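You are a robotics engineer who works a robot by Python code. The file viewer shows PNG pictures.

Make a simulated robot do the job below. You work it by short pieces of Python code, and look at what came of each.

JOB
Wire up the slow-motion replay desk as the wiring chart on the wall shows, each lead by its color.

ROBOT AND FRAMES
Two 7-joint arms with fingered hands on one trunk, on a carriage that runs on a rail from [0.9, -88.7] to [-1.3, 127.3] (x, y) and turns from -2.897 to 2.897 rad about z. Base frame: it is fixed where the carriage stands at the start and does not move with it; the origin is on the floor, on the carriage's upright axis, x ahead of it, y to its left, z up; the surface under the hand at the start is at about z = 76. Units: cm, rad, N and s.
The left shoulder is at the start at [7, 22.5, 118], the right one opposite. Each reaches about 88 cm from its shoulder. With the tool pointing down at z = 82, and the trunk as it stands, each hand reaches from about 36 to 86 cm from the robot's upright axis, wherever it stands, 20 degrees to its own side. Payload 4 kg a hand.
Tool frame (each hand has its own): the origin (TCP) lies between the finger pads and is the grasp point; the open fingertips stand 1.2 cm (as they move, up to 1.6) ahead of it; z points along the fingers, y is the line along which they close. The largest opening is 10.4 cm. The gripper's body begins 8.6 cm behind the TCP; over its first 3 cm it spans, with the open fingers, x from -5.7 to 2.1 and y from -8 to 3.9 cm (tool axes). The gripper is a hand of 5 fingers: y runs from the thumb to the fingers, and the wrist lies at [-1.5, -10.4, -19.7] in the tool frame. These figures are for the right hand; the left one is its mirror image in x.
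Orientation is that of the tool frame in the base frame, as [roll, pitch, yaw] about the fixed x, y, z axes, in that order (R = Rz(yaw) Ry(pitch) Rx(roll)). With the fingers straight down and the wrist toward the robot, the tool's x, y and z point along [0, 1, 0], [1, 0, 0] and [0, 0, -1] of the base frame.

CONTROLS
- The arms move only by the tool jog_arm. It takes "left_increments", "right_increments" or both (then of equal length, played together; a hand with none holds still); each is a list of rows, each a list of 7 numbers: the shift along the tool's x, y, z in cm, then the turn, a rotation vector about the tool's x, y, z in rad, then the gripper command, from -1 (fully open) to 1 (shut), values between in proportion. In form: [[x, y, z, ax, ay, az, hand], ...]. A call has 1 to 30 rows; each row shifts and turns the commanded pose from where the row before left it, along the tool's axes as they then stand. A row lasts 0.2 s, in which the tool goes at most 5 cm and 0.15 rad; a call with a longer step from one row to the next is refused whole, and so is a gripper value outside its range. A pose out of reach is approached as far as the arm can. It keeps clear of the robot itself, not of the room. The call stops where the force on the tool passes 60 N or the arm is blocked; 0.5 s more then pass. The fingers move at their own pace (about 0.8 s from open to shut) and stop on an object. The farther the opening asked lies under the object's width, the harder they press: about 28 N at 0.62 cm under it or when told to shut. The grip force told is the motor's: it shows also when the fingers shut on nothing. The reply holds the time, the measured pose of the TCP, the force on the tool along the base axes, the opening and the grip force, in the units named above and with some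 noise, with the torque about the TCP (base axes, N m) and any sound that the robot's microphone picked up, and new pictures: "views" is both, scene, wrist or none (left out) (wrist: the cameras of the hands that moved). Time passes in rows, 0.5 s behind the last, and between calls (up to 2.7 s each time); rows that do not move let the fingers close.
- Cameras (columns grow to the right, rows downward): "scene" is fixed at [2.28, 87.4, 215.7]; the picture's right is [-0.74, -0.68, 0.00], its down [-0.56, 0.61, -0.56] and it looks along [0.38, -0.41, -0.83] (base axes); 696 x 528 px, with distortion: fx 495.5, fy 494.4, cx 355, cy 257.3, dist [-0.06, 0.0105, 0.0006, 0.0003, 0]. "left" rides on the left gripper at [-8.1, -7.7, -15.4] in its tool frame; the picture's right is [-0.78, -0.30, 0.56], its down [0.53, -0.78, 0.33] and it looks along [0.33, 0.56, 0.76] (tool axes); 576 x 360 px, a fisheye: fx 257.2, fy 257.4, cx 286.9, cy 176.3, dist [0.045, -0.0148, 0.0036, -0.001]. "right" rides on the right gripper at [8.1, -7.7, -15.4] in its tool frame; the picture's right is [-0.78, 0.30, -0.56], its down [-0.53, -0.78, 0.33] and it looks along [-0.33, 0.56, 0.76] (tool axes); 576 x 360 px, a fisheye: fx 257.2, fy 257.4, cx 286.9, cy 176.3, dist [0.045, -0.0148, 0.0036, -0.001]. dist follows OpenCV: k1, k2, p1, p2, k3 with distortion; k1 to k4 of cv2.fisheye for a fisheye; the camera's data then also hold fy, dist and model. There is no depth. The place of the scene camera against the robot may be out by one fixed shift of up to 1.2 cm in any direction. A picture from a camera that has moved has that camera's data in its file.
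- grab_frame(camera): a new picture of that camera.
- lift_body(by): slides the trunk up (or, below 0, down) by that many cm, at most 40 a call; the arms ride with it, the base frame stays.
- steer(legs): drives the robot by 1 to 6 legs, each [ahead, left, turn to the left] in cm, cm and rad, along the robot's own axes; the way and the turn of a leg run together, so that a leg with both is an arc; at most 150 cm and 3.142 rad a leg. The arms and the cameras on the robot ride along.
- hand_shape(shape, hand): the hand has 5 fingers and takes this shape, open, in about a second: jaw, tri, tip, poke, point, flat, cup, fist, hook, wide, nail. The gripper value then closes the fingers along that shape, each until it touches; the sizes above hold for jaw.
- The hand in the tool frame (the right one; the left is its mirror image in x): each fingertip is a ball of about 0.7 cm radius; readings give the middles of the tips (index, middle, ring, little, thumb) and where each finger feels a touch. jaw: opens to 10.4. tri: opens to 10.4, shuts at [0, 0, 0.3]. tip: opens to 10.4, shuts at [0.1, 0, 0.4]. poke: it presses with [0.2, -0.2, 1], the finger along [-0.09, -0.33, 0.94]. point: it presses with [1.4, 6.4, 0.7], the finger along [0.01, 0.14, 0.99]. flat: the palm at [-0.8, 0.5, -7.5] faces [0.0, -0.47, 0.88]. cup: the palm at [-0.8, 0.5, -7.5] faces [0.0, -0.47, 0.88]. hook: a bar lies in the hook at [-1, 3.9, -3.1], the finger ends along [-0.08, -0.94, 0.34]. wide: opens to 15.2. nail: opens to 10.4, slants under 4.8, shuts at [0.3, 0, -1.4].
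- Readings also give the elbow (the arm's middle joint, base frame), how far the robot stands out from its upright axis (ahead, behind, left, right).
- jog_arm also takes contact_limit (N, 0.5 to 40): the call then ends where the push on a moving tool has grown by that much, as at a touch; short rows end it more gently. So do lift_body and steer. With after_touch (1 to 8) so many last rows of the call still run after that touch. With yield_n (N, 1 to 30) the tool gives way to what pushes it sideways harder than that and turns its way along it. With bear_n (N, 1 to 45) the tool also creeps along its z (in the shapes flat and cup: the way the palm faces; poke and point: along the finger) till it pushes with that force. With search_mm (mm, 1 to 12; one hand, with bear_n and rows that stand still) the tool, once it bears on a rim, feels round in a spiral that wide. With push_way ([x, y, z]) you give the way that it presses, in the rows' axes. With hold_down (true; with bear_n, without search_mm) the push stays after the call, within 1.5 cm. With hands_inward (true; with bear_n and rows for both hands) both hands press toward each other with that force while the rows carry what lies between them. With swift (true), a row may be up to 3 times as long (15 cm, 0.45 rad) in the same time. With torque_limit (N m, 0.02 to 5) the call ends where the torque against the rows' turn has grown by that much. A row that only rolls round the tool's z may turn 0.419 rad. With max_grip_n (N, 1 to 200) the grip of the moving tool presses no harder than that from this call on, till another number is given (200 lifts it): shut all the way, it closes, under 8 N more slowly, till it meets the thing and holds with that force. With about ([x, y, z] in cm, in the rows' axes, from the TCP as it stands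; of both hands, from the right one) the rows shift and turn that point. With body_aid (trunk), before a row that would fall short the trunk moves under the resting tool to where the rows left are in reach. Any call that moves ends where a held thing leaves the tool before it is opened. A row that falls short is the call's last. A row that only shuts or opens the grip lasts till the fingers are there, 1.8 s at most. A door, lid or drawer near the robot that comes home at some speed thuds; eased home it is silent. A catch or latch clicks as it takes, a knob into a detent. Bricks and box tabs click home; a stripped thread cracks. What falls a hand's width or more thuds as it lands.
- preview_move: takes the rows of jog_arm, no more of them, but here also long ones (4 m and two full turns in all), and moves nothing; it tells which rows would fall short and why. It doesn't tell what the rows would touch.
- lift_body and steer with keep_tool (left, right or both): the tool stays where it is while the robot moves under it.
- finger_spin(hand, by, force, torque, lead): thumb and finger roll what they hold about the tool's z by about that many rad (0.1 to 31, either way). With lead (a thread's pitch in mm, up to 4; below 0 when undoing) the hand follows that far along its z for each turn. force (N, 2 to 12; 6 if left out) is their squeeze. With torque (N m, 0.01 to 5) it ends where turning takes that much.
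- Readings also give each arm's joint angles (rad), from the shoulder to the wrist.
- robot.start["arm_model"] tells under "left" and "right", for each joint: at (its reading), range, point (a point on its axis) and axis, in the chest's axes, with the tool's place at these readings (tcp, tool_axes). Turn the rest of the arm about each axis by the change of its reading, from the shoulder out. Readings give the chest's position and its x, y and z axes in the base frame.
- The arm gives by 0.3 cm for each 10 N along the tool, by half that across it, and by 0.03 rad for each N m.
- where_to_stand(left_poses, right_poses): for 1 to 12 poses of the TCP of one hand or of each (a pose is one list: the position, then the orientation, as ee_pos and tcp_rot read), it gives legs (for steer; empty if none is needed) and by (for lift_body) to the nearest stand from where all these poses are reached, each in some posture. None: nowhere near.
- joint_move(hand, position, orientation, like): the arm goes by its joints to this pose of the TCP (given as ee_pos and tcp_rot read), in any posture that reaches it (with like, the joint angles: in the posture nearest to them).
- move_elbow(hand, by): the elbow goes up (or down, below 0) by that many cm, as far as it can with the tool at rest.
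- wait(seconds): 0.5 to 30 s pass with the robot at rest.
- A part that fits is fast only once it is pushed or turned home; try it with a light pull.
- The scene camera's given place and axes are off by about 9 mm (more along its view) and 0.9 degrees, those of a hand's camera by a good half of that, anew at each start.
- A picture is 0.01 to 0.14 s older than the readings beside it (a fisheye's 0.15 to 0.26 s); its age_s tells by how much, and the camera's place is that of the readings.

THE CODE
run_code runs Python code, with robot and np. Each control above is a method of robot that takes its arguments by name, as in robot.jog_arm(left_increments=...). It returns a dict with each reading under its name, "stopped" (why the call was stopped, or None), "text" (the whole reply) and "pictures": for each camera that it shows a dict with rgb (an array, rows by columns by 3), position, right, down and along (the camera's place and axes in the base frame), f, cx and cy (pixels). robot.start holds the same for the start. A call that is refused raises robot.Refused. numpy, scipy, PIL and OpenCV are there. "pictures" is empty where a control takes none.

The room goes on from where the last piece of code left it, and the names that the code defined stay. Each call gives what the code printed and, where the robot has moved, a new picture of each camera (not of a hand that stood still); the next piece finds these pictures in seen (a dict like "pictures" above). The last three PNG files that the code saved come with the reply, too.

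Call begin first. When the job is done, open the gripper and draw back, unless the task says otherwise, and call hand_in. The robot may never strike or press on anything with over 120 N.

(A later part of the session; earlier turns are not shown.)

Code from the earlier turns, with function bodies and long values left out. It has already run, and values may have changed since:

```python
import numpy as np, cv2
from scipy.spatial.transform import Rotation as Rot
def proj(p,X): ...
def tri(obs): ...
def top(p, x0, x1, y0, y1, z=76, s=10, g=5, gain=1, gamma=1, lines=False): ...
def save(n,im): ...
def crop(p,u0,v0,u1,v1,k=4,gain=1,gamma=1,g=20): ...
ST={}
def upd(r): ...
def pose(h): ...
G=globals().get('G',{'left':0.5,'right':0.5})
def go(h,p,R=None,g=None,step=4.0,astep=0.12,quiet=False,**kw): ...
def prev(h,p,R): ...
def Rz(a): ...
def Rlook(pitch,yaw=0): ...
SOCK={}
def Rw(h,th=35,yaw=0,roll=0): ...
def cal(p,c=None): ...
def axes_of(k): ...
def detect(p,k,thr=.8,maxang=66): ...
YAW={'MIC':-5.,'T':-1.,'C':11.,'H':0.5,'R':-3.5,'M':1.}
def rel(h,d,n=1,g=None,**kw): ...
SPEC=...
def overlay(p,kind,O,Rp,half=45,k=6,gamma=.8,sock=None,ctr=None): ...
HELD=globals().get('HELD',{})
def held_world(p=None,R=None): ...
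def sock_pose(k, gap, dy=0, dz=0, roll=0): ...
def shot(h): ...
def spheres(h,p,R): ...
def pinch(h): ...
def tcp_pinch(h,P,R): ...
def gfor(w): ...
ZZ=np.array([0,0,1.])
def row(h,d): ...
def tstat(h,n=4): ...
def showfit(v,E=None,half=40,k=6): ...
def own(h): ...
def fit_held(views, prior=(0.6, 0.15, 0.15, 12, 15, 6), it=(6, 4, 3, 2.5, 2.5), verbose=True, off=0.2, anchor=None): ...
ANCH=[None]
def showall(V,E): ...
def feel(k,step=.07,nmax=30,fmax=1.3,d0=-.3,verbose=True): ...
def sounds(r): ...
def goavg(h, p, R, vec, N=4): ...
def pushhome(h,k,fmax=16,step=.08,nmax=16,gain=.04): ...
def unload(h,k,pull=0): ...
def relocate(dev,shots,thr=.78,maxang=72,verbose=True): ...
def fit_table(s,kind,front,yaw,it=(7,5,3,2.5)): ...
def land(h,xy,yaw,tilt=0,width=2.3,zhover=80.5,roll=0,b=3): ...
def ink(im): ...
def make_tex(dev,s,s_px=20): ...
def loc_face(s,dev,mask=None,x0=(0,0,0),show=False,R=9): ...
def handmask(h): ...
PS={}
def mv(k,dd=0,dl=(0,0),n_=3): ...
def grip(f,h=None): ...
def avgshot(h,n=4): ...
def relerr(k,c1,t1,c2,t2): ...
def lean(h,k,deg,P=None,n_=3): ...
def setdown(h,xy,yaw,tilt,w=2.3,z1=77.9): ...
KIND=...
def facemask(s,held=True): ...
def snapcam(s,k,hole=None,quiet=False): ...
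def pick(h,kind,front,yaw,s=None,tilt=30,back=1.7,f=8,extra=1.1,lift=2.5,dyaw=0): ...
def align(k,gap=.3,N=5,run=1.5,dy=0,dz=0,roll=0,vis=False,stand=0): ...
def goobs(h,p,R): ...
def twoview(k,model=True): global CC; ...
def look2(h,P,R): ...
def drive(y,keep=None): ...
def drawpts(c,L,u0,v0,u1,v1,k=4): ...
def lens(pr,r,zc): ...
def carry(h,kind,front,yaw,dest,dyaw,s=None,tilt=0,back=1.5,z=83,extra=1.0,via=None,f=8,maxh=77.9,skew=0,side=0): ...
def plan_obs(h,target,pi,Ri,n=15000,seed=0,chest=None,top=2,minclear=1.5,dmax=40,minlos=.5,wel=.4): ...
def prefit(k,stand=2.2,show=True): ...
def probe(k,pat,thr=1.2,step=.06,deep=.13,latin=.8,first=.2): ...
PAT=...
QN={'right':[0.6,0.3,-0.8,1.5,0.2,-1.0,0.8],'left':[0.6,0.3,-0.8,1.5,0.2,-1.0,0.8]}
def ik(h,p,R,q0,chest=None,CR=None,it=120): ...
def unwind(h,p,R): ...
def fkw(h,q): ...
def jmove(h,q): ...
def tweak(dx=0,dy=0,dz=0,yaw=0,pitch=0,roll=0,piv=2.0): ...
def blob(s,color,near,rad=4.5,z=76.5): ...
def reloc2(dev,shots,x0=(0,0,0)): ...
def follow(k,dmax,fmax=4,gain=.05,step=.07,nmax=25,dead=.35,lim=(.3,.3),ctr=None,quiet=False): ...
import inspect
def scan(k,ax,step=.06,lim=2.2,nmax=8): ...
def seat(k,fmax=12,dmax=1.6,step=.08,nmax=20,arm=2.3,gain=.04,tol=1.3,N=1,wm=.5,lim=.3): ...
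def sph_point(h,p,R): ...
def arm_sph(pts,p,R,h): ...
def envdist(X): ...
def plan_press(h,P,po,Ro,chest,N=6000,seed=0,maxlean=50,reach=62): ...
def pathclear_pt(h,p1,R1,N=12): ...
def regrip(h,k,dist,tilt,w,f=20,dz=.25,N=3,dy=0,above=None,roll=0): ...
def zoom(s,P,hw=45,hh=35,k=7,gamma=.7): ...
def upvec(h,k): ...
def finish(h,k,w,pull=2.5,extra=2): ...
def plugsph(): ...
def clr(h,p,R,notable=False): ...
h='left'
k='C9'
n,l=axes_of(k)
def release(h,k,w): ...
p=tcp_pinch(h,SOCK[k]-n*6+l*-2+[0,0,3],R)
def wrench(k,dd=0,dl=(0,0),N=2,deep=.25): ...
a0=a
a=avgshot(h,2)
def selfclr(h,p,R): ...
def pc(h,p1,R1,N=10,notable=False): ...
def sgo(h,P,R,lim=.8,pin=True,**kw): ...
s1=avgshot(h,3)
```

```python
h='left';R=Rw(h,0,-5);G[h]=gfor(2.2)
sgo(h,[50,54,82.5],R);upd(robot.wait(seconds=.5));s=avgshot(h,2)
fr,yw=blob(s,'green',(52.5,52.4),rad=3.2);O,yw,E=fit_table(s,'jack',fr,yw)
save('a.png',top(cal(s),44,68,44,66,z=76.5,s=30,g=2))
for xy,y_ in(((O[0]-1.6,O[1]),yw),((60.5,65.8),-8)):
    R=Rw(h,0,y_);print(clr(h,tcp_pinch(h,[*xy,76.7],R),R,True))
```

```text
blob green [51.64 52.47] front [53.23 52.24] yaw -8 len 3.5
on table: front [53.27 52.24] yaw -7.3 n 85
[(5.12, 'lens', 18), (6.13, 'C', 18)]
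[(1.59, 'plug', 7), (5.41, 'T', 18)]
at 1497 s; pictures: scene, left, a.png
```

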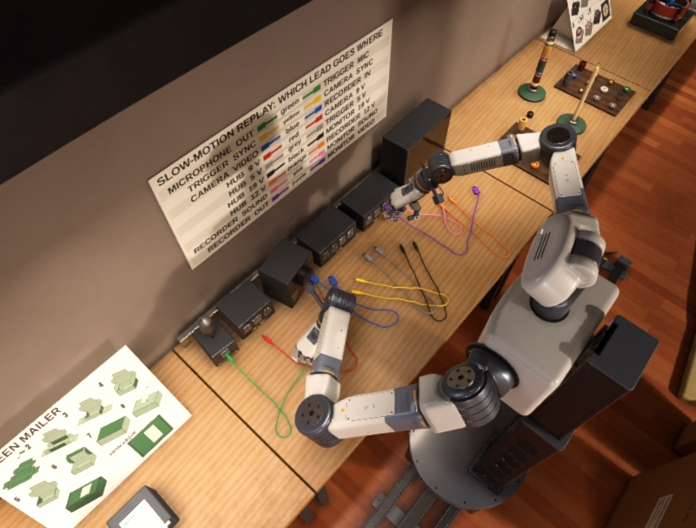

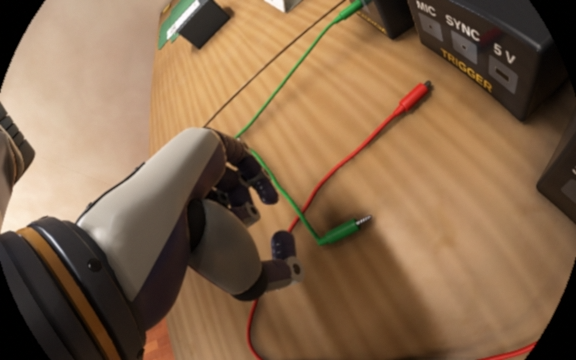

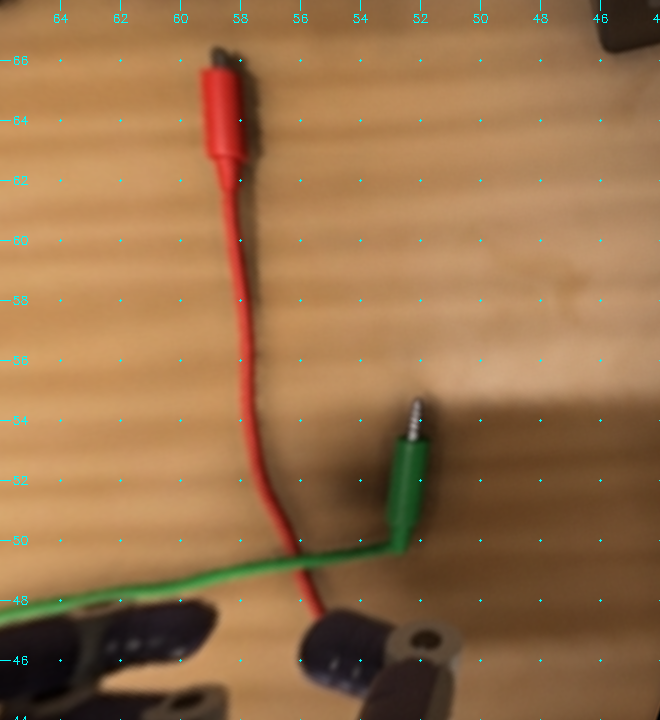

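```python
print(ST['left_joint angles'],ST['left_elbow'])
ok=carry(h,'jack',O[:2],yw,(60.8,65.6),-6,s=s,tilt=0,back=1.35,z=81.5,extra=.9,f=8,maxh=77.3);print(ok)
R=Rw(h,20,0);sgo(h,[57,61,83],R);upd(robot.wait(seconds=.5));s=avgshot(h,2)
save('a.png',top(cal(s),44,70,46,74,z=76.5,s=28,g=2));print(ST['left_joint angles'],ST['left_elbow'])
```

```text
[0.935, 0.714, -1.295, 1.77, 0.658, -2.011, 2.4] [28.71, 69.48, 103.69]
on table: front [53.27 52.24] yaw -7.3 n 83
left p=[51.7  52.51 75.35] F=[0.05 0.1  1.92] w=1.94 gf=0.1 | left_touch: [[-0.6, 1.28, -0.71], -, -, -, [-0.22, -1.71, -0.66]]
tips [52.19 54.13 76.76 51.81 50.76 76.82]
left p=[51.71 52.51 75.34] F=[0.11 0.76 2.53] w=0.63 gf=8.1 | left_touch: [[-0.34, 0.59, -1.08], -, -, -, [-0.31, -0.69, -1.43]]
tips [52.2  53.29 76.7  51.79 51.25 76.76]
left p=[51.72 52.36 77.13] F=[-0.11  0.14 -0.28] w=0.55 gf=7.9 | left_touch: [[-0.32, 0.38, -1.19], -, -, -, [-0.31, -0.69, -1.25]]
True
[0.911, 0.824, -1.255, 1.689, 0.452, -1.724, 2.503] [26.3, 72.61, 104.4]
at 1519 s; pictures: scene, left, a.png
```

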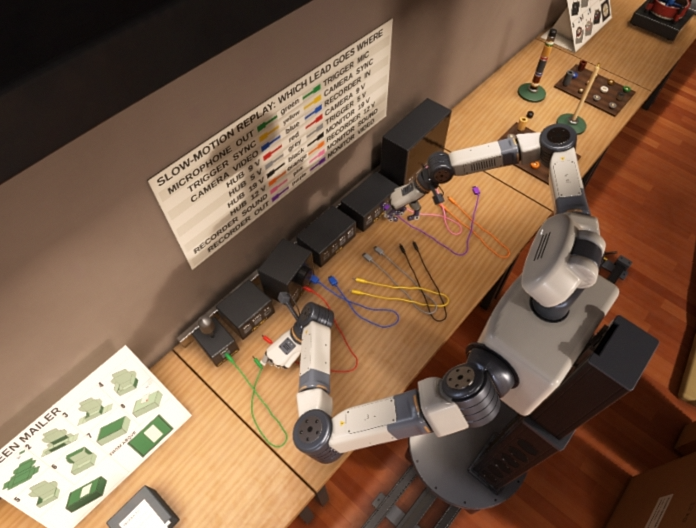

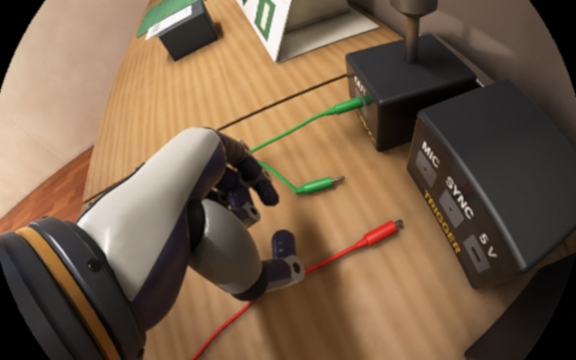

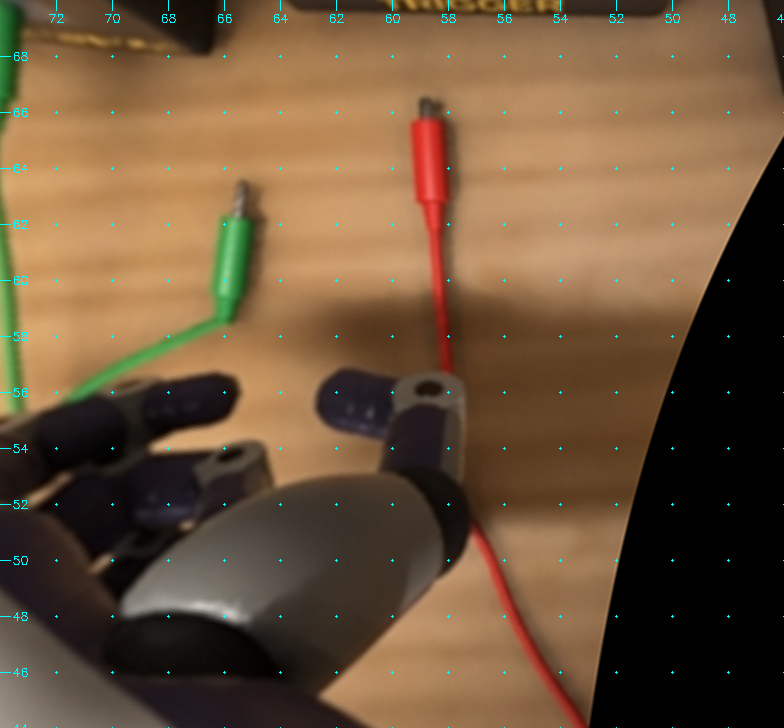

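```python
fr,yw=blob(s,'red',(64.3,58.7),rad=3.2);O,yw,E=fit_table(s,'barrel',fr,yw)
for xy,y_ in(((O[0]-1.5,O[1]),yw),((60,49.8),0)):
    R=Rw(h,25,y_);print(clr(h,tcp_pinch(h,[*xy,76.7],R),R,True))
ok=carry(h,'barrel',O[:2],yw,(60,49.8),0,s=s,tilt=25,back=1.5,z=80.5,extra=.9,f=10,maxh=77.3);print(ok)
R=Rw(h,20,0);sgo(h,[55,62,84],R);upd(robot.wait(seconds=.5));s=avgshot(h,2);VT=[s]
R=Rlook(20,0);sgo(h,[53,68,85],R);upd(robot.wait(seconds=.5));VT.append(avgshot(h,2))
R=Rw(h,25,-10);sgo(h,[56,70,83],R);upd(robot.wait(seconds=.5));VT.append(avgshot(h,2))
relocate('T',VT)
save('a.png',top(cal(s),44,70,42,74,z=76.5,s=26,g=2));print(ST['left_joint angles'],ST['left_elbow'])
```

```text
blob red [64.57 58.67] front [65.75 58.77] yaw 5 len 2.5
on table: front [65.56 58.71] yaw 3.7 n 68
[(2.96, 'C', 18), (4.21, 'T', 2)]
[(3.8, 'lens', 18), (4.55, 'C', 18)]
on table: front [65.56 58.71] yaw 3.7 n 68
left p=[64.51 58.89 75.51] F=[-0.28  0.25  2.35] w=2.09 gf=0.1 | left_touch: [[0.36, 1.99, -0.83], -, -, -, [0.2, -1.99, -0.88]]
tips [64.12 60.53 76.95 64.31 57.01 77.  ]
left p=[64.51 59.02 75.37] F=[0.06 0.2  2.37] w=0.73 gf=10.2 | left_touch: [[-0.16, 0.63, -1.15], -, -, -, [-0.32, -0.66, -1.5]]
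tips [64.23 59.94 76.86 64.19 57.73 76.96]
left p=[64.48 58.86 77.38] F=[ 0.36  0.1  -0.24] w=0.57 gf=4.3 | left_touch: [[-0.26, 0.47, -1.2], -, -, -, [-0.17, -0.72, -1.26]]
True
T 8 obs, moved [ 0.07 -0.01  0.26] rms 0.71
{'TMIC': array([69.65, 61.11, 79.92]), 'TSYNC': array([69.59, 57.06, 79.91]), 'T5': array([69.44, 53.02, 80.  ])} yaw -1.5
[0.848, 1.1, -1.271, 1.744, 0.403, -1.335, 2.403] [19.8, 78.39, 108.47]
at 1550 s; pictures: scene, left, a.png
```

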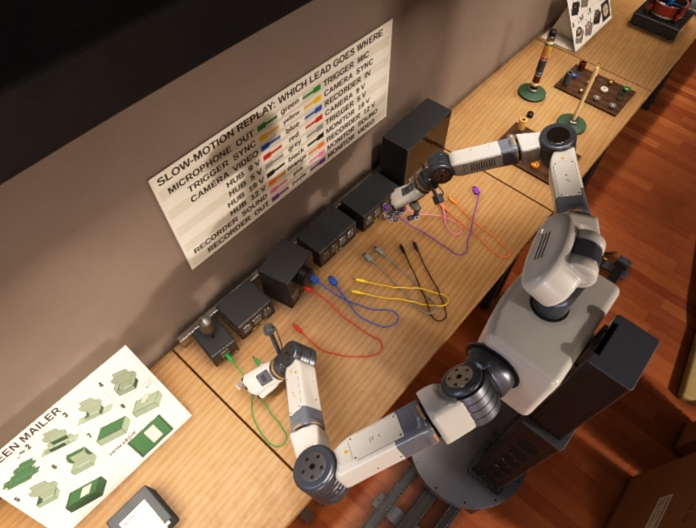

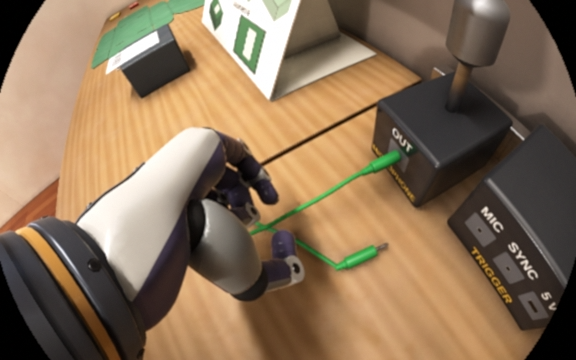

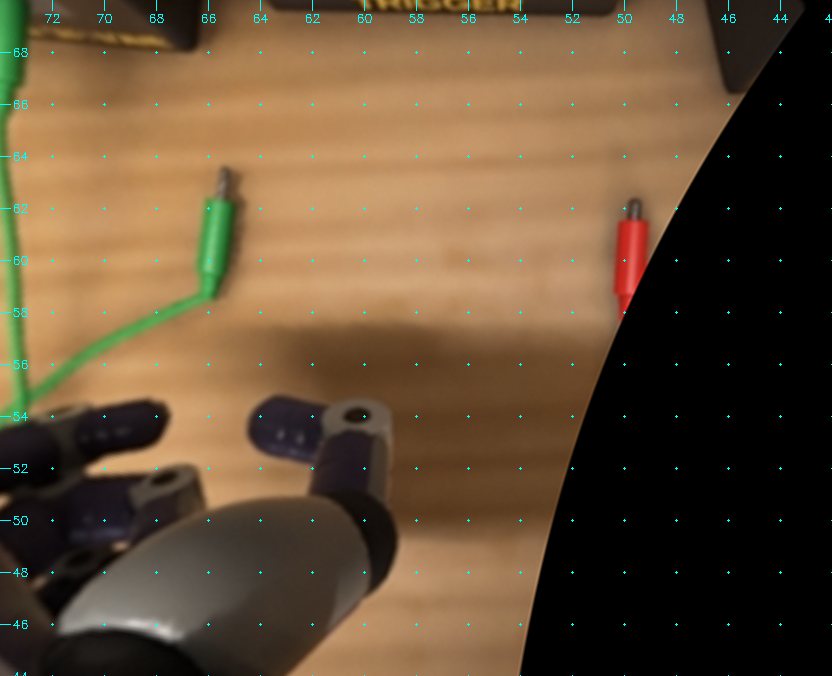

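```python
r_=upd(robot.move_elbow(hand='left',by=-14));print(r_['left_joint angles'],r_['left_elbow'],r_['stopped'])
k='TMIC';n,l=axes_of(k)
for roll in(0,8):
    R=Rw(h,0,YAW['T'],roll);print(roll,clr(h,tcp_pinch(h,SOCK[k]-n*2.1,R),R))
def getround(h,color,kind,near,tilt=0,back=1.85,yaw0=0,fs=(9,12),extra=.9):
    sg=1 if h=='left' else -1;R=Rw(h,tilt,yaw0);G[h]=gfor(2.1)
    sgo(h,[near[0]-2,near[1]+sg*1,82],R);upd(robot.wait(seconds=.5));s=avgshot(h,2)
    fr,yw=blob(s,color,near,rad=3.2);O,yw,E=fit_table(s,kind,fr,yw);P=O-Rz(yw)[:,0]*back;R=Rw(h,tilt,yw)
    c=clr(h,tcp_pinch(h,[*P[:2],76.7],R),R,True);print(c)
    if c[0][0]<.4: raise Exception('no room')
    b=pick(h,kind,O[:2],yw,s=s,tilt=tilt,back=back,f=6 if tilt<15 else 8,extra=extra,lift=1.4)
    if b is None: raise Exception('not landed')
    for f in fs: grip(f)
    tstat(h,3);b2=own(h);save('a.png',np.hstack([showfit(b),showfit(b2)]))
getround(h,'green','jack',(60.9,65.7),yaw0=-6)
```

```text
[0.248, 0.709, -0.291, 1.745, 0.049, -1.466, 1.848] [14.78, 70.31, 94.56] None
0 [(-0.07, 'T', 4), (1.19, 'MIC', 7)]
8 [(-0.22, 'T', 4), (0.45, 'C', 17)]
blob green [60.56 65.72] front [62.15 65.5 ] yaw -8 len 3.5
on table: front [62.22 65.48] yaw -7.7 n 70
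[(1.75, 'plug', 7), (5.45, 'T', 18)]
on table: front [62.22 65.48] yaw -7.7 n 71
left p=[60.   65.93 75.23] F=[-0.17 -0.05  2.04] w=1.92 gf=0.1 | left_touch: [[-0.59, 1.31, -0.71], -, -, -, [-0.26, -1.75, -0.64]]
tips [60.51 67.59 76.67 60.06 64.03 76.71]
left p=[60.04 65.91 75.2 ] F=[0.04 0.84 2.69] w=0.66 gf=6.0 | left_touch: [[-0.43, 0.68, -1.11], -, -, -, [-0.36, -0.73, -1.36]]
tips [60.56 66.84 76.64 60.08 64.57 76.7 ]
on table: front [62.35 65.35] yaw -10.2 n 37
touch [-0.39  0.41 -1.33 -0.32 -0.67 -1.38] w,gf [0.54 6.37] tips [-0.44  0.77 -1.38 -0.33 -1.31 -1.53] others []
O [-2.3  -0.2  -1.27] axis [-1.   -0.04  0.  ]
grip 9.0 0.5
grip 11.8 0.48
touch [-0.42  0.27 -1.28 -0.31 -0.68 -1.45] w,gf [ 0.47 12.17] tips [-0.51  0.8  -1.41 -0.21 -1.22 -1.42] others []
at 1567 s; pictures: scene, left, a.png
```

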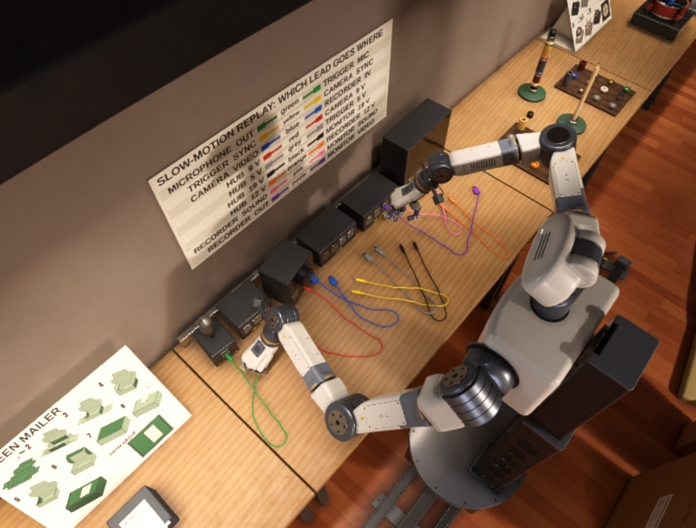

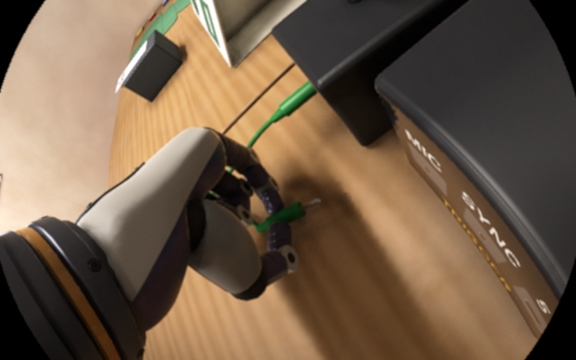

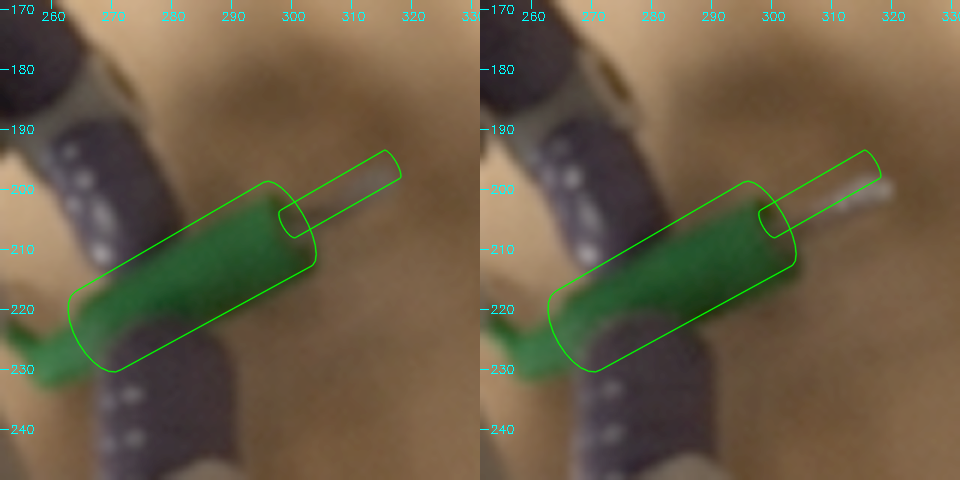

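```python
def tofront(h,k,stand=6,roll=0,z=82.3):
    p,R=pose(h);rel(h,[0,0,z-(p+R@pinch(h))[2]],n=4,quiet=True)
    p1,R1=sock_pose(k,stand,roll=roll);sgo(h,p1+[0,0,z-80],R1,pin=False,step=1.5,astep=.07);go(h,p1,R1,step=1.,quiet=True);upd(robot.wait(seconds=.5))
def fitown(h,prior=(.6,.3,.02,8,.5,.5),reps=2):
    for i in range(reps):
        ANCH[0]=HELD['O']-HELD['R'][:,0]*((HELD['O']-pinch(h))@HELD['R'][:,0])
        V=[own(h)];E=fit_held(V,prior=prior,verbose=i==reps-1)
    return np.hstack([showfit(V[0],E[0],half=36),overlay(cal(V[0][0]),None,held_world(V[0][1],V[0][2])[0],None,half=36,gamma=.6)])
tofront(h,k,6.5);save('a.png',fitown(h));tstat(h,3)
```

```text
fit d [ 0.   -0.   -0.    0.14  0.02 -0.  ] n [(23, 25)] rms 0.60 O [-2.39 -0.27 -1.27] tilt 0.1 yaw -2.7 anch [ 2.12 -0.   -0.  ] off []
touch [-0.31  0.3  -1.18 -0.27 -0.73 -1.41] w,gf [ 0.48 11.93] tips [-0.35  0.81 -1.37 -0.37 -1.17 -1.52] others []
at 1571 s; pictures: scene, left, a.png
```

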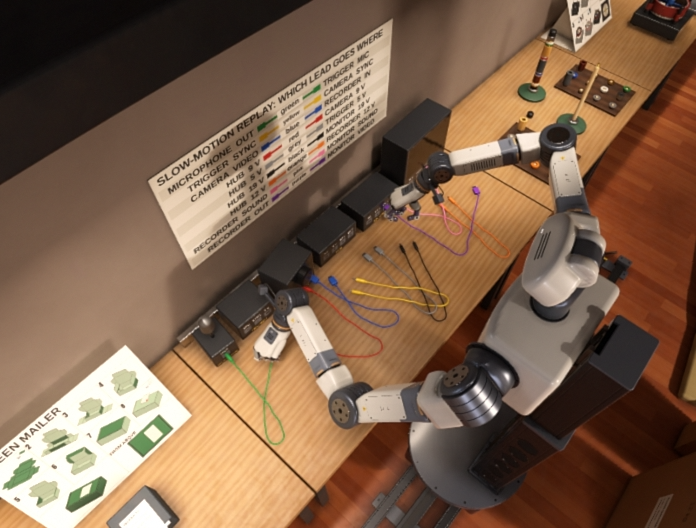

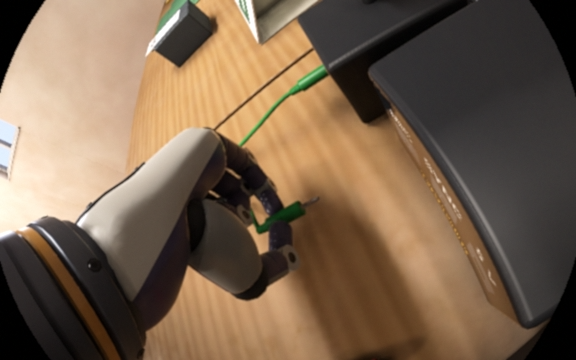

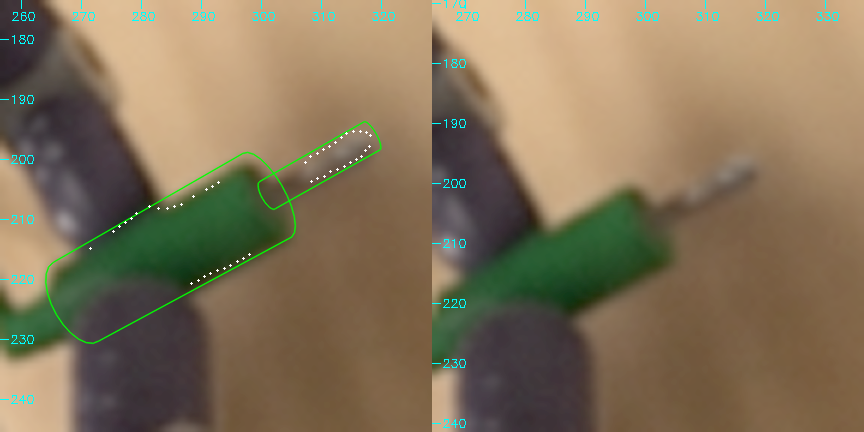

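```python
def enter(k,roll=0,dz=0,dy=0,pat=None,thr=1.2,dmax=.95,fmax=4.8):
    h=HELD['h'];c,s_=pc(h,*sock_pose(k,.3,roll=roll));print(c,s_)
    if s_<2.5 or c[0]<.3: raise Exception('blocked')
    align(k,gap=.3,roll=roll,dz=dz,dy=dy);PS.pop('ax',None)
    PS['F0']=mv(k,0,n_=6)*[0,1,1]
    ok=probe(k,pat or PAT[:11],thr=thr);print(ok,PS['d'],PS['lat'])
    if ok: follow(k,dmax,fmax=fmax,lim=(.2,.12),step=.06)
    tstat(h,2);save('a.png',showfit(own(h)));return ok
HELD['O']=HELD['O']-HELD['R'][:,0]*.06
enter(k,dz=.07)
```

```text
(1.38, 'T', 4) 35.0
align err [-0.36 -0.23 -0.12] sd [0.1  0.04 0.02]
[0. 0.] touch at 0.23 [-2.35 -0.71  0.36] 0.47
True 0.36 [0. 0.]
d [0.42 0.96] F [2.1 2.8 3.7 4.7 4.1 3.9 3.1 3.5 4.2 4.3] lat [-0.17  0.12] side [-0.47  0.32] w 0.47
touch [-0.16  0.29 -1.18 -0.28 -0.69 -1.4 ] w,gf [ 0.47 12.  ] tips [-0.35  0.81 -1.37 -0.38 -1.22 -1.47] others []
at 1598 s; pictures: scene, left, a.png
```

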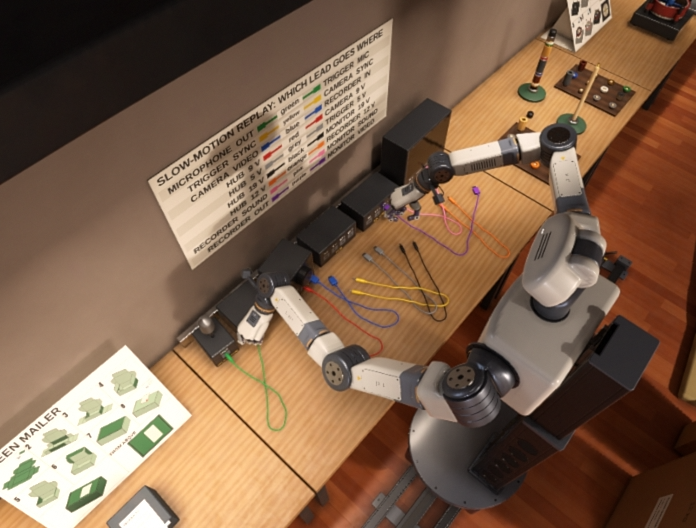

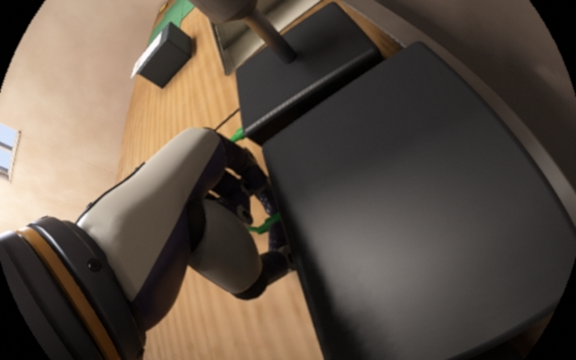

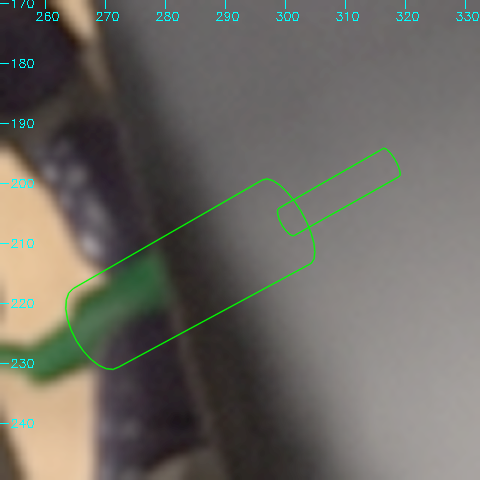

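```python
def home(h,k,exposed,roll=0,tilt=38,f=25,fmax=16,dy=None,dz=.12,back=2.0,w=None,above=None):
    n,l=axes_of(k);S=SPEC[KIND[k]];w=w or S['bw']+1.
    if above is None:
        unload(h,k)
        if dy is None:
            s=[shot(h) for i in range(2)];t=ST[h+'_touch'];c=(np.array(t[0])+t[4])/2 if t and t[0] and t[4] else pinch(h)
            dy=float(np.clip(np.mean([(x['tcp']+x['R']@c-SOCK[k])@l for x in s]),-.4,.4));print('dy %.2f'%dy)
    PS.pop('ax',None);regrip(h,k,exposed+back,tilt,w,f=f,dz=dz,dy=dy or 0,roll=roll,above=above)
    a=avgshot(h,2)
    seat(k,fmax=fmax,dmax=exposed+1.05,step=.09,wm=.7,nmax=26,lim=.35,arm=exposed/2+back+.3,N=1,tol=1.4)
    b=avgshot(h,2);save('a.png',np.hstack([crop(x,235,180,325,250,k=7,gamma=.7) for x in(a,b)]));return PS['snap']
home(h,k,.62)
```

```text
force [-0.21 -0.83  0.14]
dy -0.01
left p=[67.92 61.39 78.75] F=[-0.1   1.24  1.09] w=0.30 gf=25.0 | left_touch: [[-0.46, 0.26, -0.94], -, -, -, [-0.34, -0.71, -1.2]]
d 0.00 [0. 0.] F [0.  2.  1.5] M [1. 1.] w 0.3
d 0.09 [0.01 0.03] F [-1.3  0.3  1. ] M [2. 4.] w 0.32
d 0.18 [-0.02  0.07] F [-4.9  1.1  0.1] M [ 3. -3.] w 0.32
d 0.27 [0.03 0.1 ] F [-6.3  0.4 -0.6] M [ 2. -0.] w 0.32
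d 0.36 [0.03 0.11] F [-7.1  0.4 -0.2] M [-1. -1.] w 0.33
d 0.45 [0.05 0.09] F [-4.7  0.7 -0.1] M [0. 3.] w 0.34
d 0.54 [0.03 0.09] F [-3.4  0.7 -0.9] M [-1.  1.] w 0.3
d 0.63 [0.04 0.07] F [-5.2  0.9 -0.4] M [-2.  2.] w 0.32
d 0.72 [0.03 0.05] F [-6.5  1.7  0.1] M [1. 3.] w 0.32
d 0.81 [0.02 0.07] F [-6.4  1.7  0.1] M [1. 6.] w 0.32
d 0.90 [-0.02  0.08] F [-9.   1.5 -0.1] M [2. 0.] w 0.32
d 0.99 [-0.   0.1] F [-9.7  1.4  0.3] M [1. 5.] w 0.32
d 1.08 [-0.04  0.11] F [-11.9   1.5   0.5] M [1. 7.] w 0.33
d 1.17 [-0.09  0.13] F [-12.    1.6   0.2] M [4. 4.] w 0.33
d 1.26 [-0.12  0.17] F [-12.6   2.2  -0.5] M [0. 3.] w 0.33
d 1.35 [-0.12  0.17] F [-12.2   2.4  -0.6] M [3. 1.] w 0.33
d 1.44 [-0.1  0.2] F [-13.5   0.9  -0.2] M [-1.  5.] w 0.33
  at 1.53 ['heard: snap']
d 1.53 [-0.14  0.18] F [-9.8  2.  -0.1] M [2. 0.] w 0.34
snap True
at 1628 s; pictures: scene, left, a.png
```

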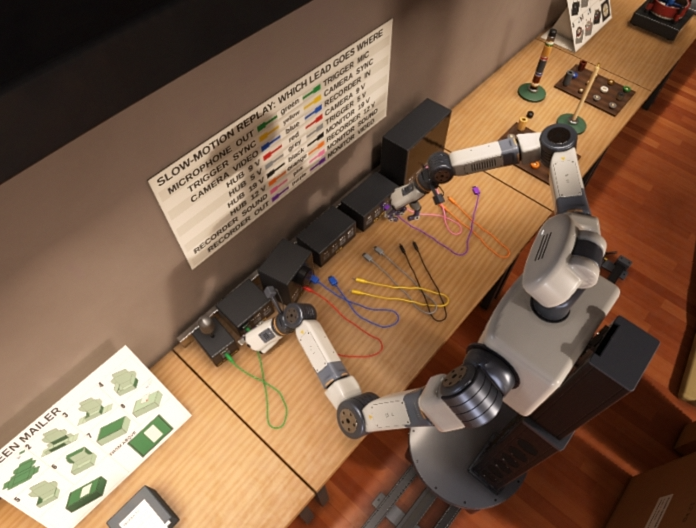

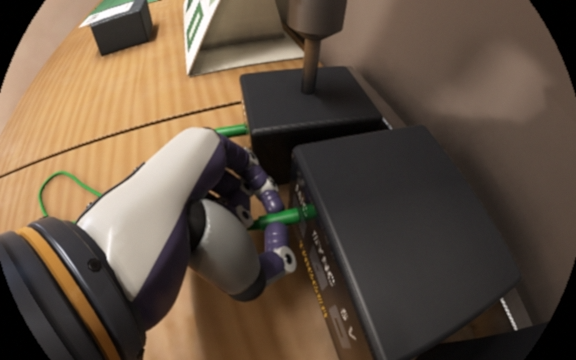

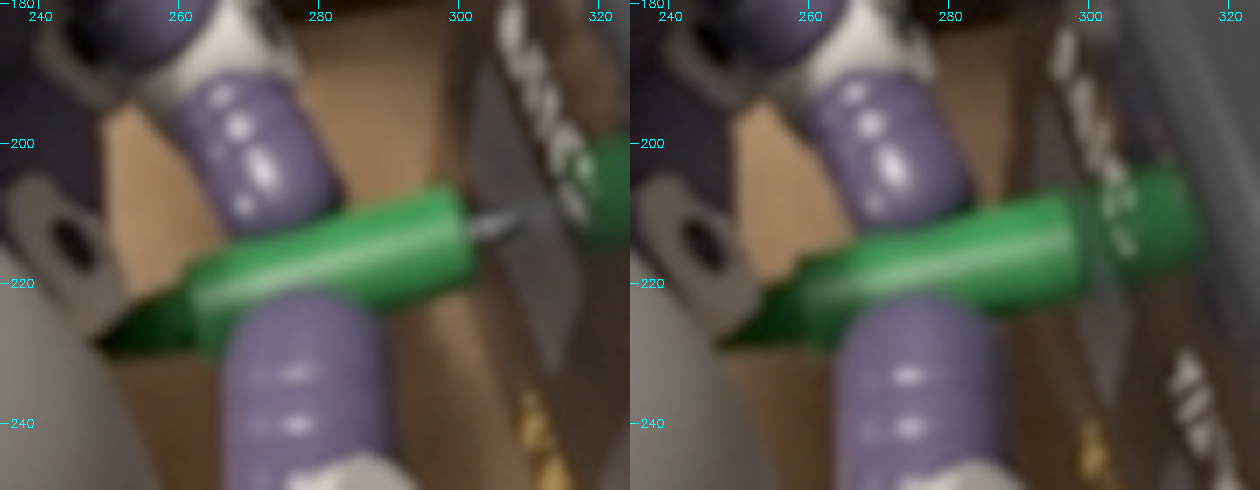

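```python
finish(h,k,2.2,extra=1)
VT=[]
for P,R in(([56,62,84],Rw(h,20,0)),([55,56,84],Rlook(20,5)),([56,50,83],Rw(h,25,12)),([57,45,83],Rw(h,28,15))):
    sgo(h,P,R);upd(robot.wait(seconds=.5));VT.append(avgshot(h,2))
relocate('T',VT[:2]);relocate('C',VT[1:])
O=[(cal(s),detect(cal(s),'CSYNC',.7,75)) for s in VT];print(tri([(c,d[0]) for c,d in O if d]))
save('a.png',np.hstack([zoom(VT[0],SOCK['TMIC']-n*1.5,40,32,7),zoom(VT[2],SOCK['C9'],40,32,7)]))
k='CSYNC';n,l=axes_of(k)
for tilt in(5,10,15):
    for roll in(-35,-45):
        R=Rw(h,tilt,YAW['C'],roll);p=tcp_pinch(h,SOCK[k]-n*2.4,R);print(tilt,roll,clr(h,p,R),ik(h,p,R,ST['left_joint angles'],chest=np.array([0,22,119.5]))[3].round(2))
R=Rw(h,10,27);p=tcp_pinch(h,[57,23.5,76.7],R)
for by in(-8,0,8): a_=ik(h,p,R,ST['left_joint angles'],chest=np.array([0,by,119.5]));print(by,a_[0].round(2),a_[3].round(2),a_[4][3].round(0))
print(ST['right_elbow'],ST['right_joint angles'],ST['left_joint angles'])
```

```text
bottom [-9.63  2.49  0.2 ]
force [-0.84 -0.46  0.41]
force [3.31 0.73 0.33]
force [-0.88 -1.39  0.39]
left p=[56.37 62.04 82.87] F=[-0.7  0.4 -0.2] w=2.21 gf=0.0 err 0.36 cm 0.003 rad
T 4 obs, moved [ 0.14  0.02 -0.97] rms 0.62
{'TMIC': array([69.86, 61.13, 79.92]), 'TSYNC': array([69.73, 57.09, 79.91]), 'T5': array([69.51, 53.05, 80.  ])} yaw -2.5
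C 3 obs, moved [-0.23  0.05  0.14] rms 0.60
{'CSYNC': array([66.88, 43.37, 79.98]), 'C9': array([67.72, 39.28, 80.01]), 'CVID': array([68.67, 35.19, 79.98])} yaw 12.3
(array([66.85, 43.37, 80.04]), [array([ 0.4, -0.5]), array([-1.5, -1.5]), array([1. , 0.7])])
Traceback (most recent call last):
  File "code170", line 7, in <module>
    save('a.png',np.hstack([zoom(VT[0],SOCK['TMIC']-n*1.5,40,32,7),zoom(VT[2],SOCK['C9'],40,32,7)]))
                 ~~~~~~~~~^^^^^^^^^^^^^^^^^^^^^^^^^^^^^^^^^^^^^^^^^^^^^^^^^^^^^^^^^^^^^^^^^^^^^^^^^
ValueError: all the input array dimensions except for the concatenation axis must match exactly, but along dimension 0, the array at index 0 has size 448 and the array at index 1 has size 399
at 1657 s; pictures: scene, left
```

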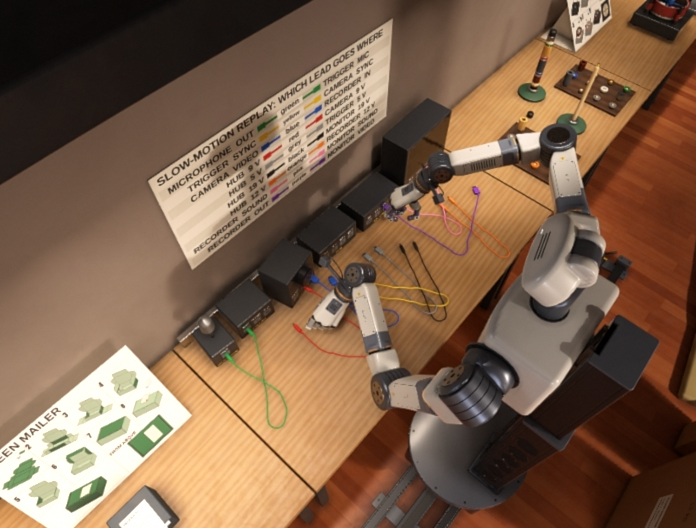

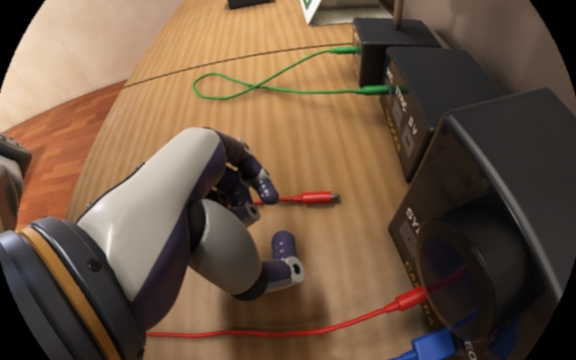

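```python
def zoom(s,P,hw=45,hh=35,k=7,gamma=.7):
    u,v=proj(cal(s),P);H,W=s['rgb'].shape[:2];u=int(np.clip(u,hw,W-hw-1));v=int(np.clip(v,hh,H-hh-1));return crop(s,u-hw,v-hh,u+hw,v+hh,k=k,gamma=gamma)
k='CSYNC';n,l=axes_of(k)
for tilt in(5,10,15):
    for roll in(-35,-45):
        R=Rw(h,tilt,YAW['C'],roll);p=tcp_pinch(h,SOCK[k]-n*2.4,R);print(tilt,roll,clr(h,p,R),ik(h,p,R,ST['left_joint angles'],chest=np.array([0,22,119.5]))[3].round(2))
R=Rw(h,10,27);p=tcp_pinch(h,[57,23.5,76.7],R)
for by in(-8,0,8): a_=ik(h,p,R,ST['left_joint angles'],chest=np.array([0,by,119.5]));print(by,a_[0].round(2),a_[3].round(2),a_[4][3].round(0))
print(ST['right_elbow'],ST['right_joint angles'],ST['left_joint angles'],QN)
```

```text
5 -35 [(-0.89, 'lens', 4), (0.52, 'C', 4)] 0.32
5 -45 [(-0.16, 'lens', 3), (0.52, 'C', 4)] 0.47
10 -35 [(-0.83, 'lens', 4), (0.97, 'C', 4)] 0.28
10 -45 [(-0.12, 'lens', 3), (0.97, 'C', 4)] 0.41
15 -35 [(-0.57, 'lens', 4), (1.02, 'plug', 2)] 0.31
15 -45 [(-0.05, 'lens', 3), (1.41, 'C', 4)] 0.39
-8 [ 0.53 -0.21  0.22  1.22 -0.96 -1.75  1.85] 0.2 [26.  8. 92.]
0 [ 0.54 -0.27  0.08  1.17 -0.94 -1.84  2.  ] 0.13 [25. 14. 92.]
8 [ 0.58 -0.33 -0.07  1.04 -0.87 -1.92  2.18] 0.07 [26. 19. 94.]
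[27.62, -22.97, 122.1] [1.747, 0.963, -1.99, 1.772, 1.745, -0.684, -0.035] [0.476, 0.037, -0.553, 1.517, -0.555, -2.002, 2.25] {'right': [0.6, 0.3, -0.8, 1.5, 0.2, -1.0, 0.8], 'left': [0.6, 0.3, -0.8, 1.5, 0.2, -1.0, 0.8]}
at 1657 s; pictures: none, as the robot has not moved
```

```python
R=Rw('right',30,0);sgo('right',[52,-3,91],R);print(ST['right_joint angles'],ST['right_elbow'])
if ST['right_elbow'][2]>104: r_=upd(robot.move_elbow(hand='right',by=float(98-ST['right_elbow'][2])));print(r_['right_joint angles'],r_['right_elbow'])
R=Rw(h,8,20);sgo(h,[54,55,87],R)
drive(-3)
R=Rw(h,8,YAW['C'],-52);print(clr(h,tcp_pinch(h,SOCK[k]-n*2.4,R),R))
print(prev(h,tcp_pinch(h,[57,23.5,76.7],Rw(h,8,27)),Rw(h,8,27)))
```

```text
[1.293, 0.883, -1.688, 2.065, 0.604, -1.864, 2.953] [28.97, -21.19, 112.7]
[0.827, 0.833, -1.124, 2.065, 0.318, -2.011, 2.641] [25.32, -20.07, 103.39]
left p=[54.21 54.65 85.49] F=[ 0.  -0.1  0.3] w=2.21 gf=0.2 | left hand out of reach, approached as far as the arm can: row 3 (row 3: the arm would meet the robot's body; short by 0.5 cm and 0.017 rad) err 0.54 cm 0.013 rad
chest [0.03, -3.3, 119.23] None
[(0.27, 'lens', 3), (0.79, 'C', 4)]
every row is in reach
left fingertips at the last pose, as now bent (base frame): [[56.3, 25.0, 76.7], [55.7, 22.4, 79.9], [54.4, 21.3, 80.5], [53.4, 20.7, 80.9], [57.9, 21.7, 76.9]]
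at 1666 s; pictures: scene, right, left
```

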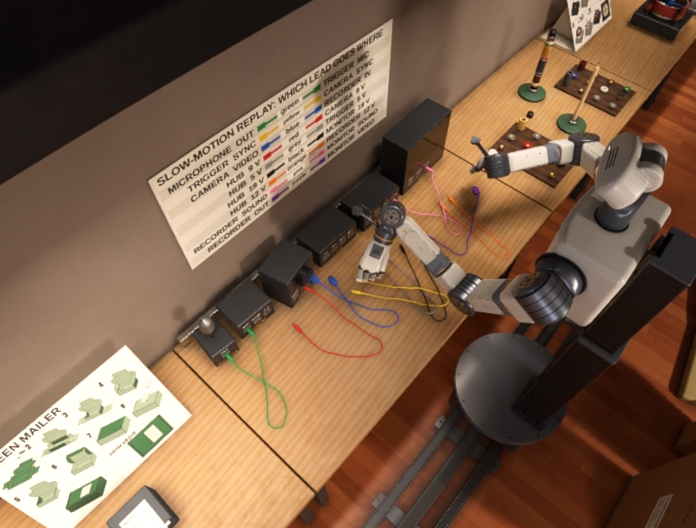

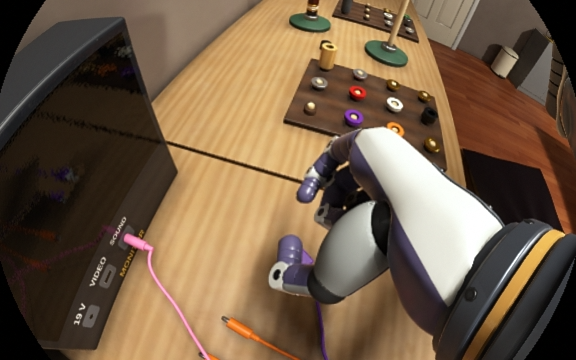

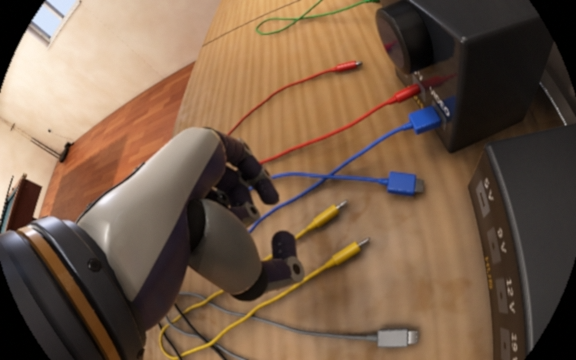

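```python
getround(h,'yellow','jack',(57.2,23.7),tilt=8,yaw0=25,back=1.9)
```

```text
left p=[55.22 24.48 80.63] F=[-0.3 -0.1 -1.2] w=2.11 gf=0.0 err 0.34 cm 0.005 rad
no blob
Traceback (most recent call last):
  File "code173", line 1, in <module>
    getround(h,'yellow','jack',(57.2,23.7),tilt=8,yaw0=25,back=1.9)
    ~~~~~~~~^^^^^^^^^^^^^^^^^^^^^^^^^^^^^^^^^^^^^^^^^^^^^^^^^^^^^^^
  File "code166", line 8, in getround
    fr,yw=blob(s,color,near,rad=3.2);O,yw,E=fit_table(s,kind,fr,yw);P=O-Rz(yw)[:,0]*back;R=Rw(h,tilt,yw)
    ^^^^^
TypeError: cannot unpack non-iterable NoneType object
at 1667 s; pictures: scene, left
```

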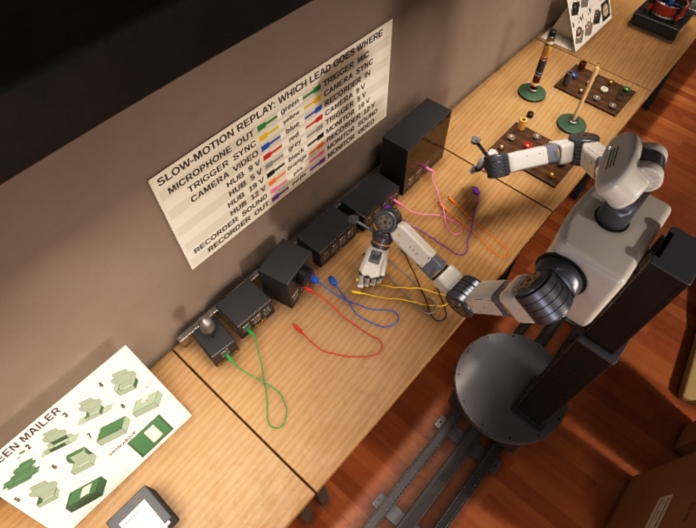

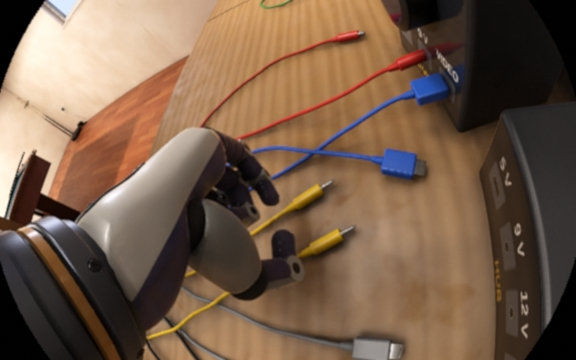

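```python
s=avgshot(h,2);im=top(cal(s),51,63,18,32,z=76.5,s=40,g=1);save('a.png',im)
im2=top(cal(s),51,63,18,32,z=76.5,s=40,g=1000).astype(np.float32)/255;hsv=cv2.cvtColor(im2,cv2.COLOR_RGB2HSV)
for x,y in((57.2,23.7),(55.3,28.1),(59,21),(54,25)): print(hsv[int((63-x)*40),int((32-y)*40)])
```

```text
[41.76  0.83  0.59]
[41.76  0.68  0.72]
[25.53  0.36  0.51]
[29.    0.5   0.47]
at 1667 s; pictures: a.png
```

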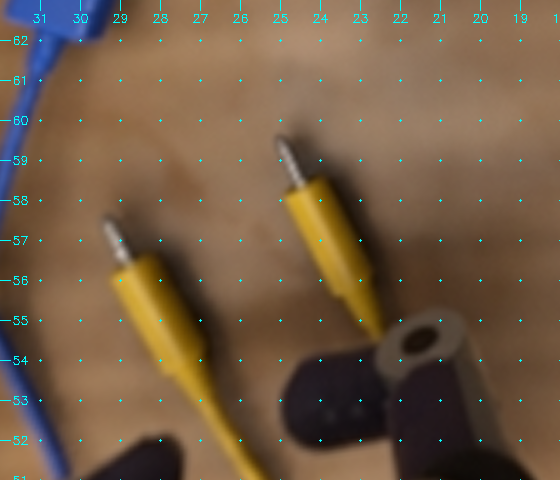

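```python
src=inspect.getsource(blob).replace("(hd(47)<7)&(S_>.68)","(hd(45)<9)&(S_>.56)");exec(src)
def getround(h,color,kind,near,tilt=0,back=1.85,yaw0=0,fs=(9,12),extra=.9,front=None,s=None):
    sg=1 if h=='left' else -1;R=Rw(h,tilt,yaw0);G[h]=gfor(2.1)
    if s is None: sgo(h,np.r_[near,82]+Rz(yaw0)@[-2,sg*1,0],R);upd(robot.wait(seconds=.5));s=avgshot(h,2)
    fr,yw=(np.array(front),yaw0) if front is not None else blob(s,color,near,rad=3.2)
    O,yw,E=fit_table(s,kind,fr,yw);P=O-Rz(yw)[:,0]*back;R=Rw(h,tilt,yw)
    c=clr(h,tcp_pinch(h,[*P[:2],76.7],R),R,True);print(c)
    if c[0][0]<.4: raise Exception('no room')
    b=pick(h,kind,O[:2],yw,s=s,tilt=tilt,back=back,f=6 if tilt<15 else 8,extra=extra,lift=1.4)
    if b is None: raise Exception('not landed')
    for f in fs: grip(f)
    tstat(h,3);b2=own(h);save('a.png',np.hstack([showfit(b),showfit(b2)]))
getround(h,'yellow','jack',(57.2,23.7),tilt=8,yaw0=26,back=1.9,front=(58.35,24.35),s=s)
```

```text
on table: front [58.49 24.65] yaw 23.6 n 61
[(7.35, 'H', 18), (10.33, 'plug', 7)]
on table: front [58.51 24.66] yaw 23.6 n 61
left p=[56.83 24.11 75.45] F=[ 0.17 -0.01  0.2 ] w=2.03 gf=0.0
tips [56.24 25.59 76.79 57.63 22.53 76.99]
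left p=[56.71 24.15 75.25] F=[-0.1  -0.49  2.77] w=0.63 gf=5.8 | left_touch: [[-0.35, 0.45, -1.32], -, -, -, [-0.28, -0.69, -1.37]]
tips [56.46 25.02 76.66 57.17 23.09 76.87]
on table: front [58.19 24.53] yaw 24.1 n 69
touch [-0.41  0.41 -1.3  -0.29 -0.73 -1.43] w,gf [0.6 6.1] tips [-0.33  0.89 -1.38 -0.23 -1.16 -1.6 ] others []
O [-1.81 -0.07 -1.05] axis [-0.99  0.    0.15]
grip 8.5 0.42
grip 11.9 0.31
touch [-0.55  0.28 -1.08 -0.38 -0.67 -1.18] w,gf [ 0.27 12.2 ] tips [-0.57  0.63 -1.3  -0.21 -1.21 -1.58] others []
at 1681 s; pictures: scene, left, a.png
```

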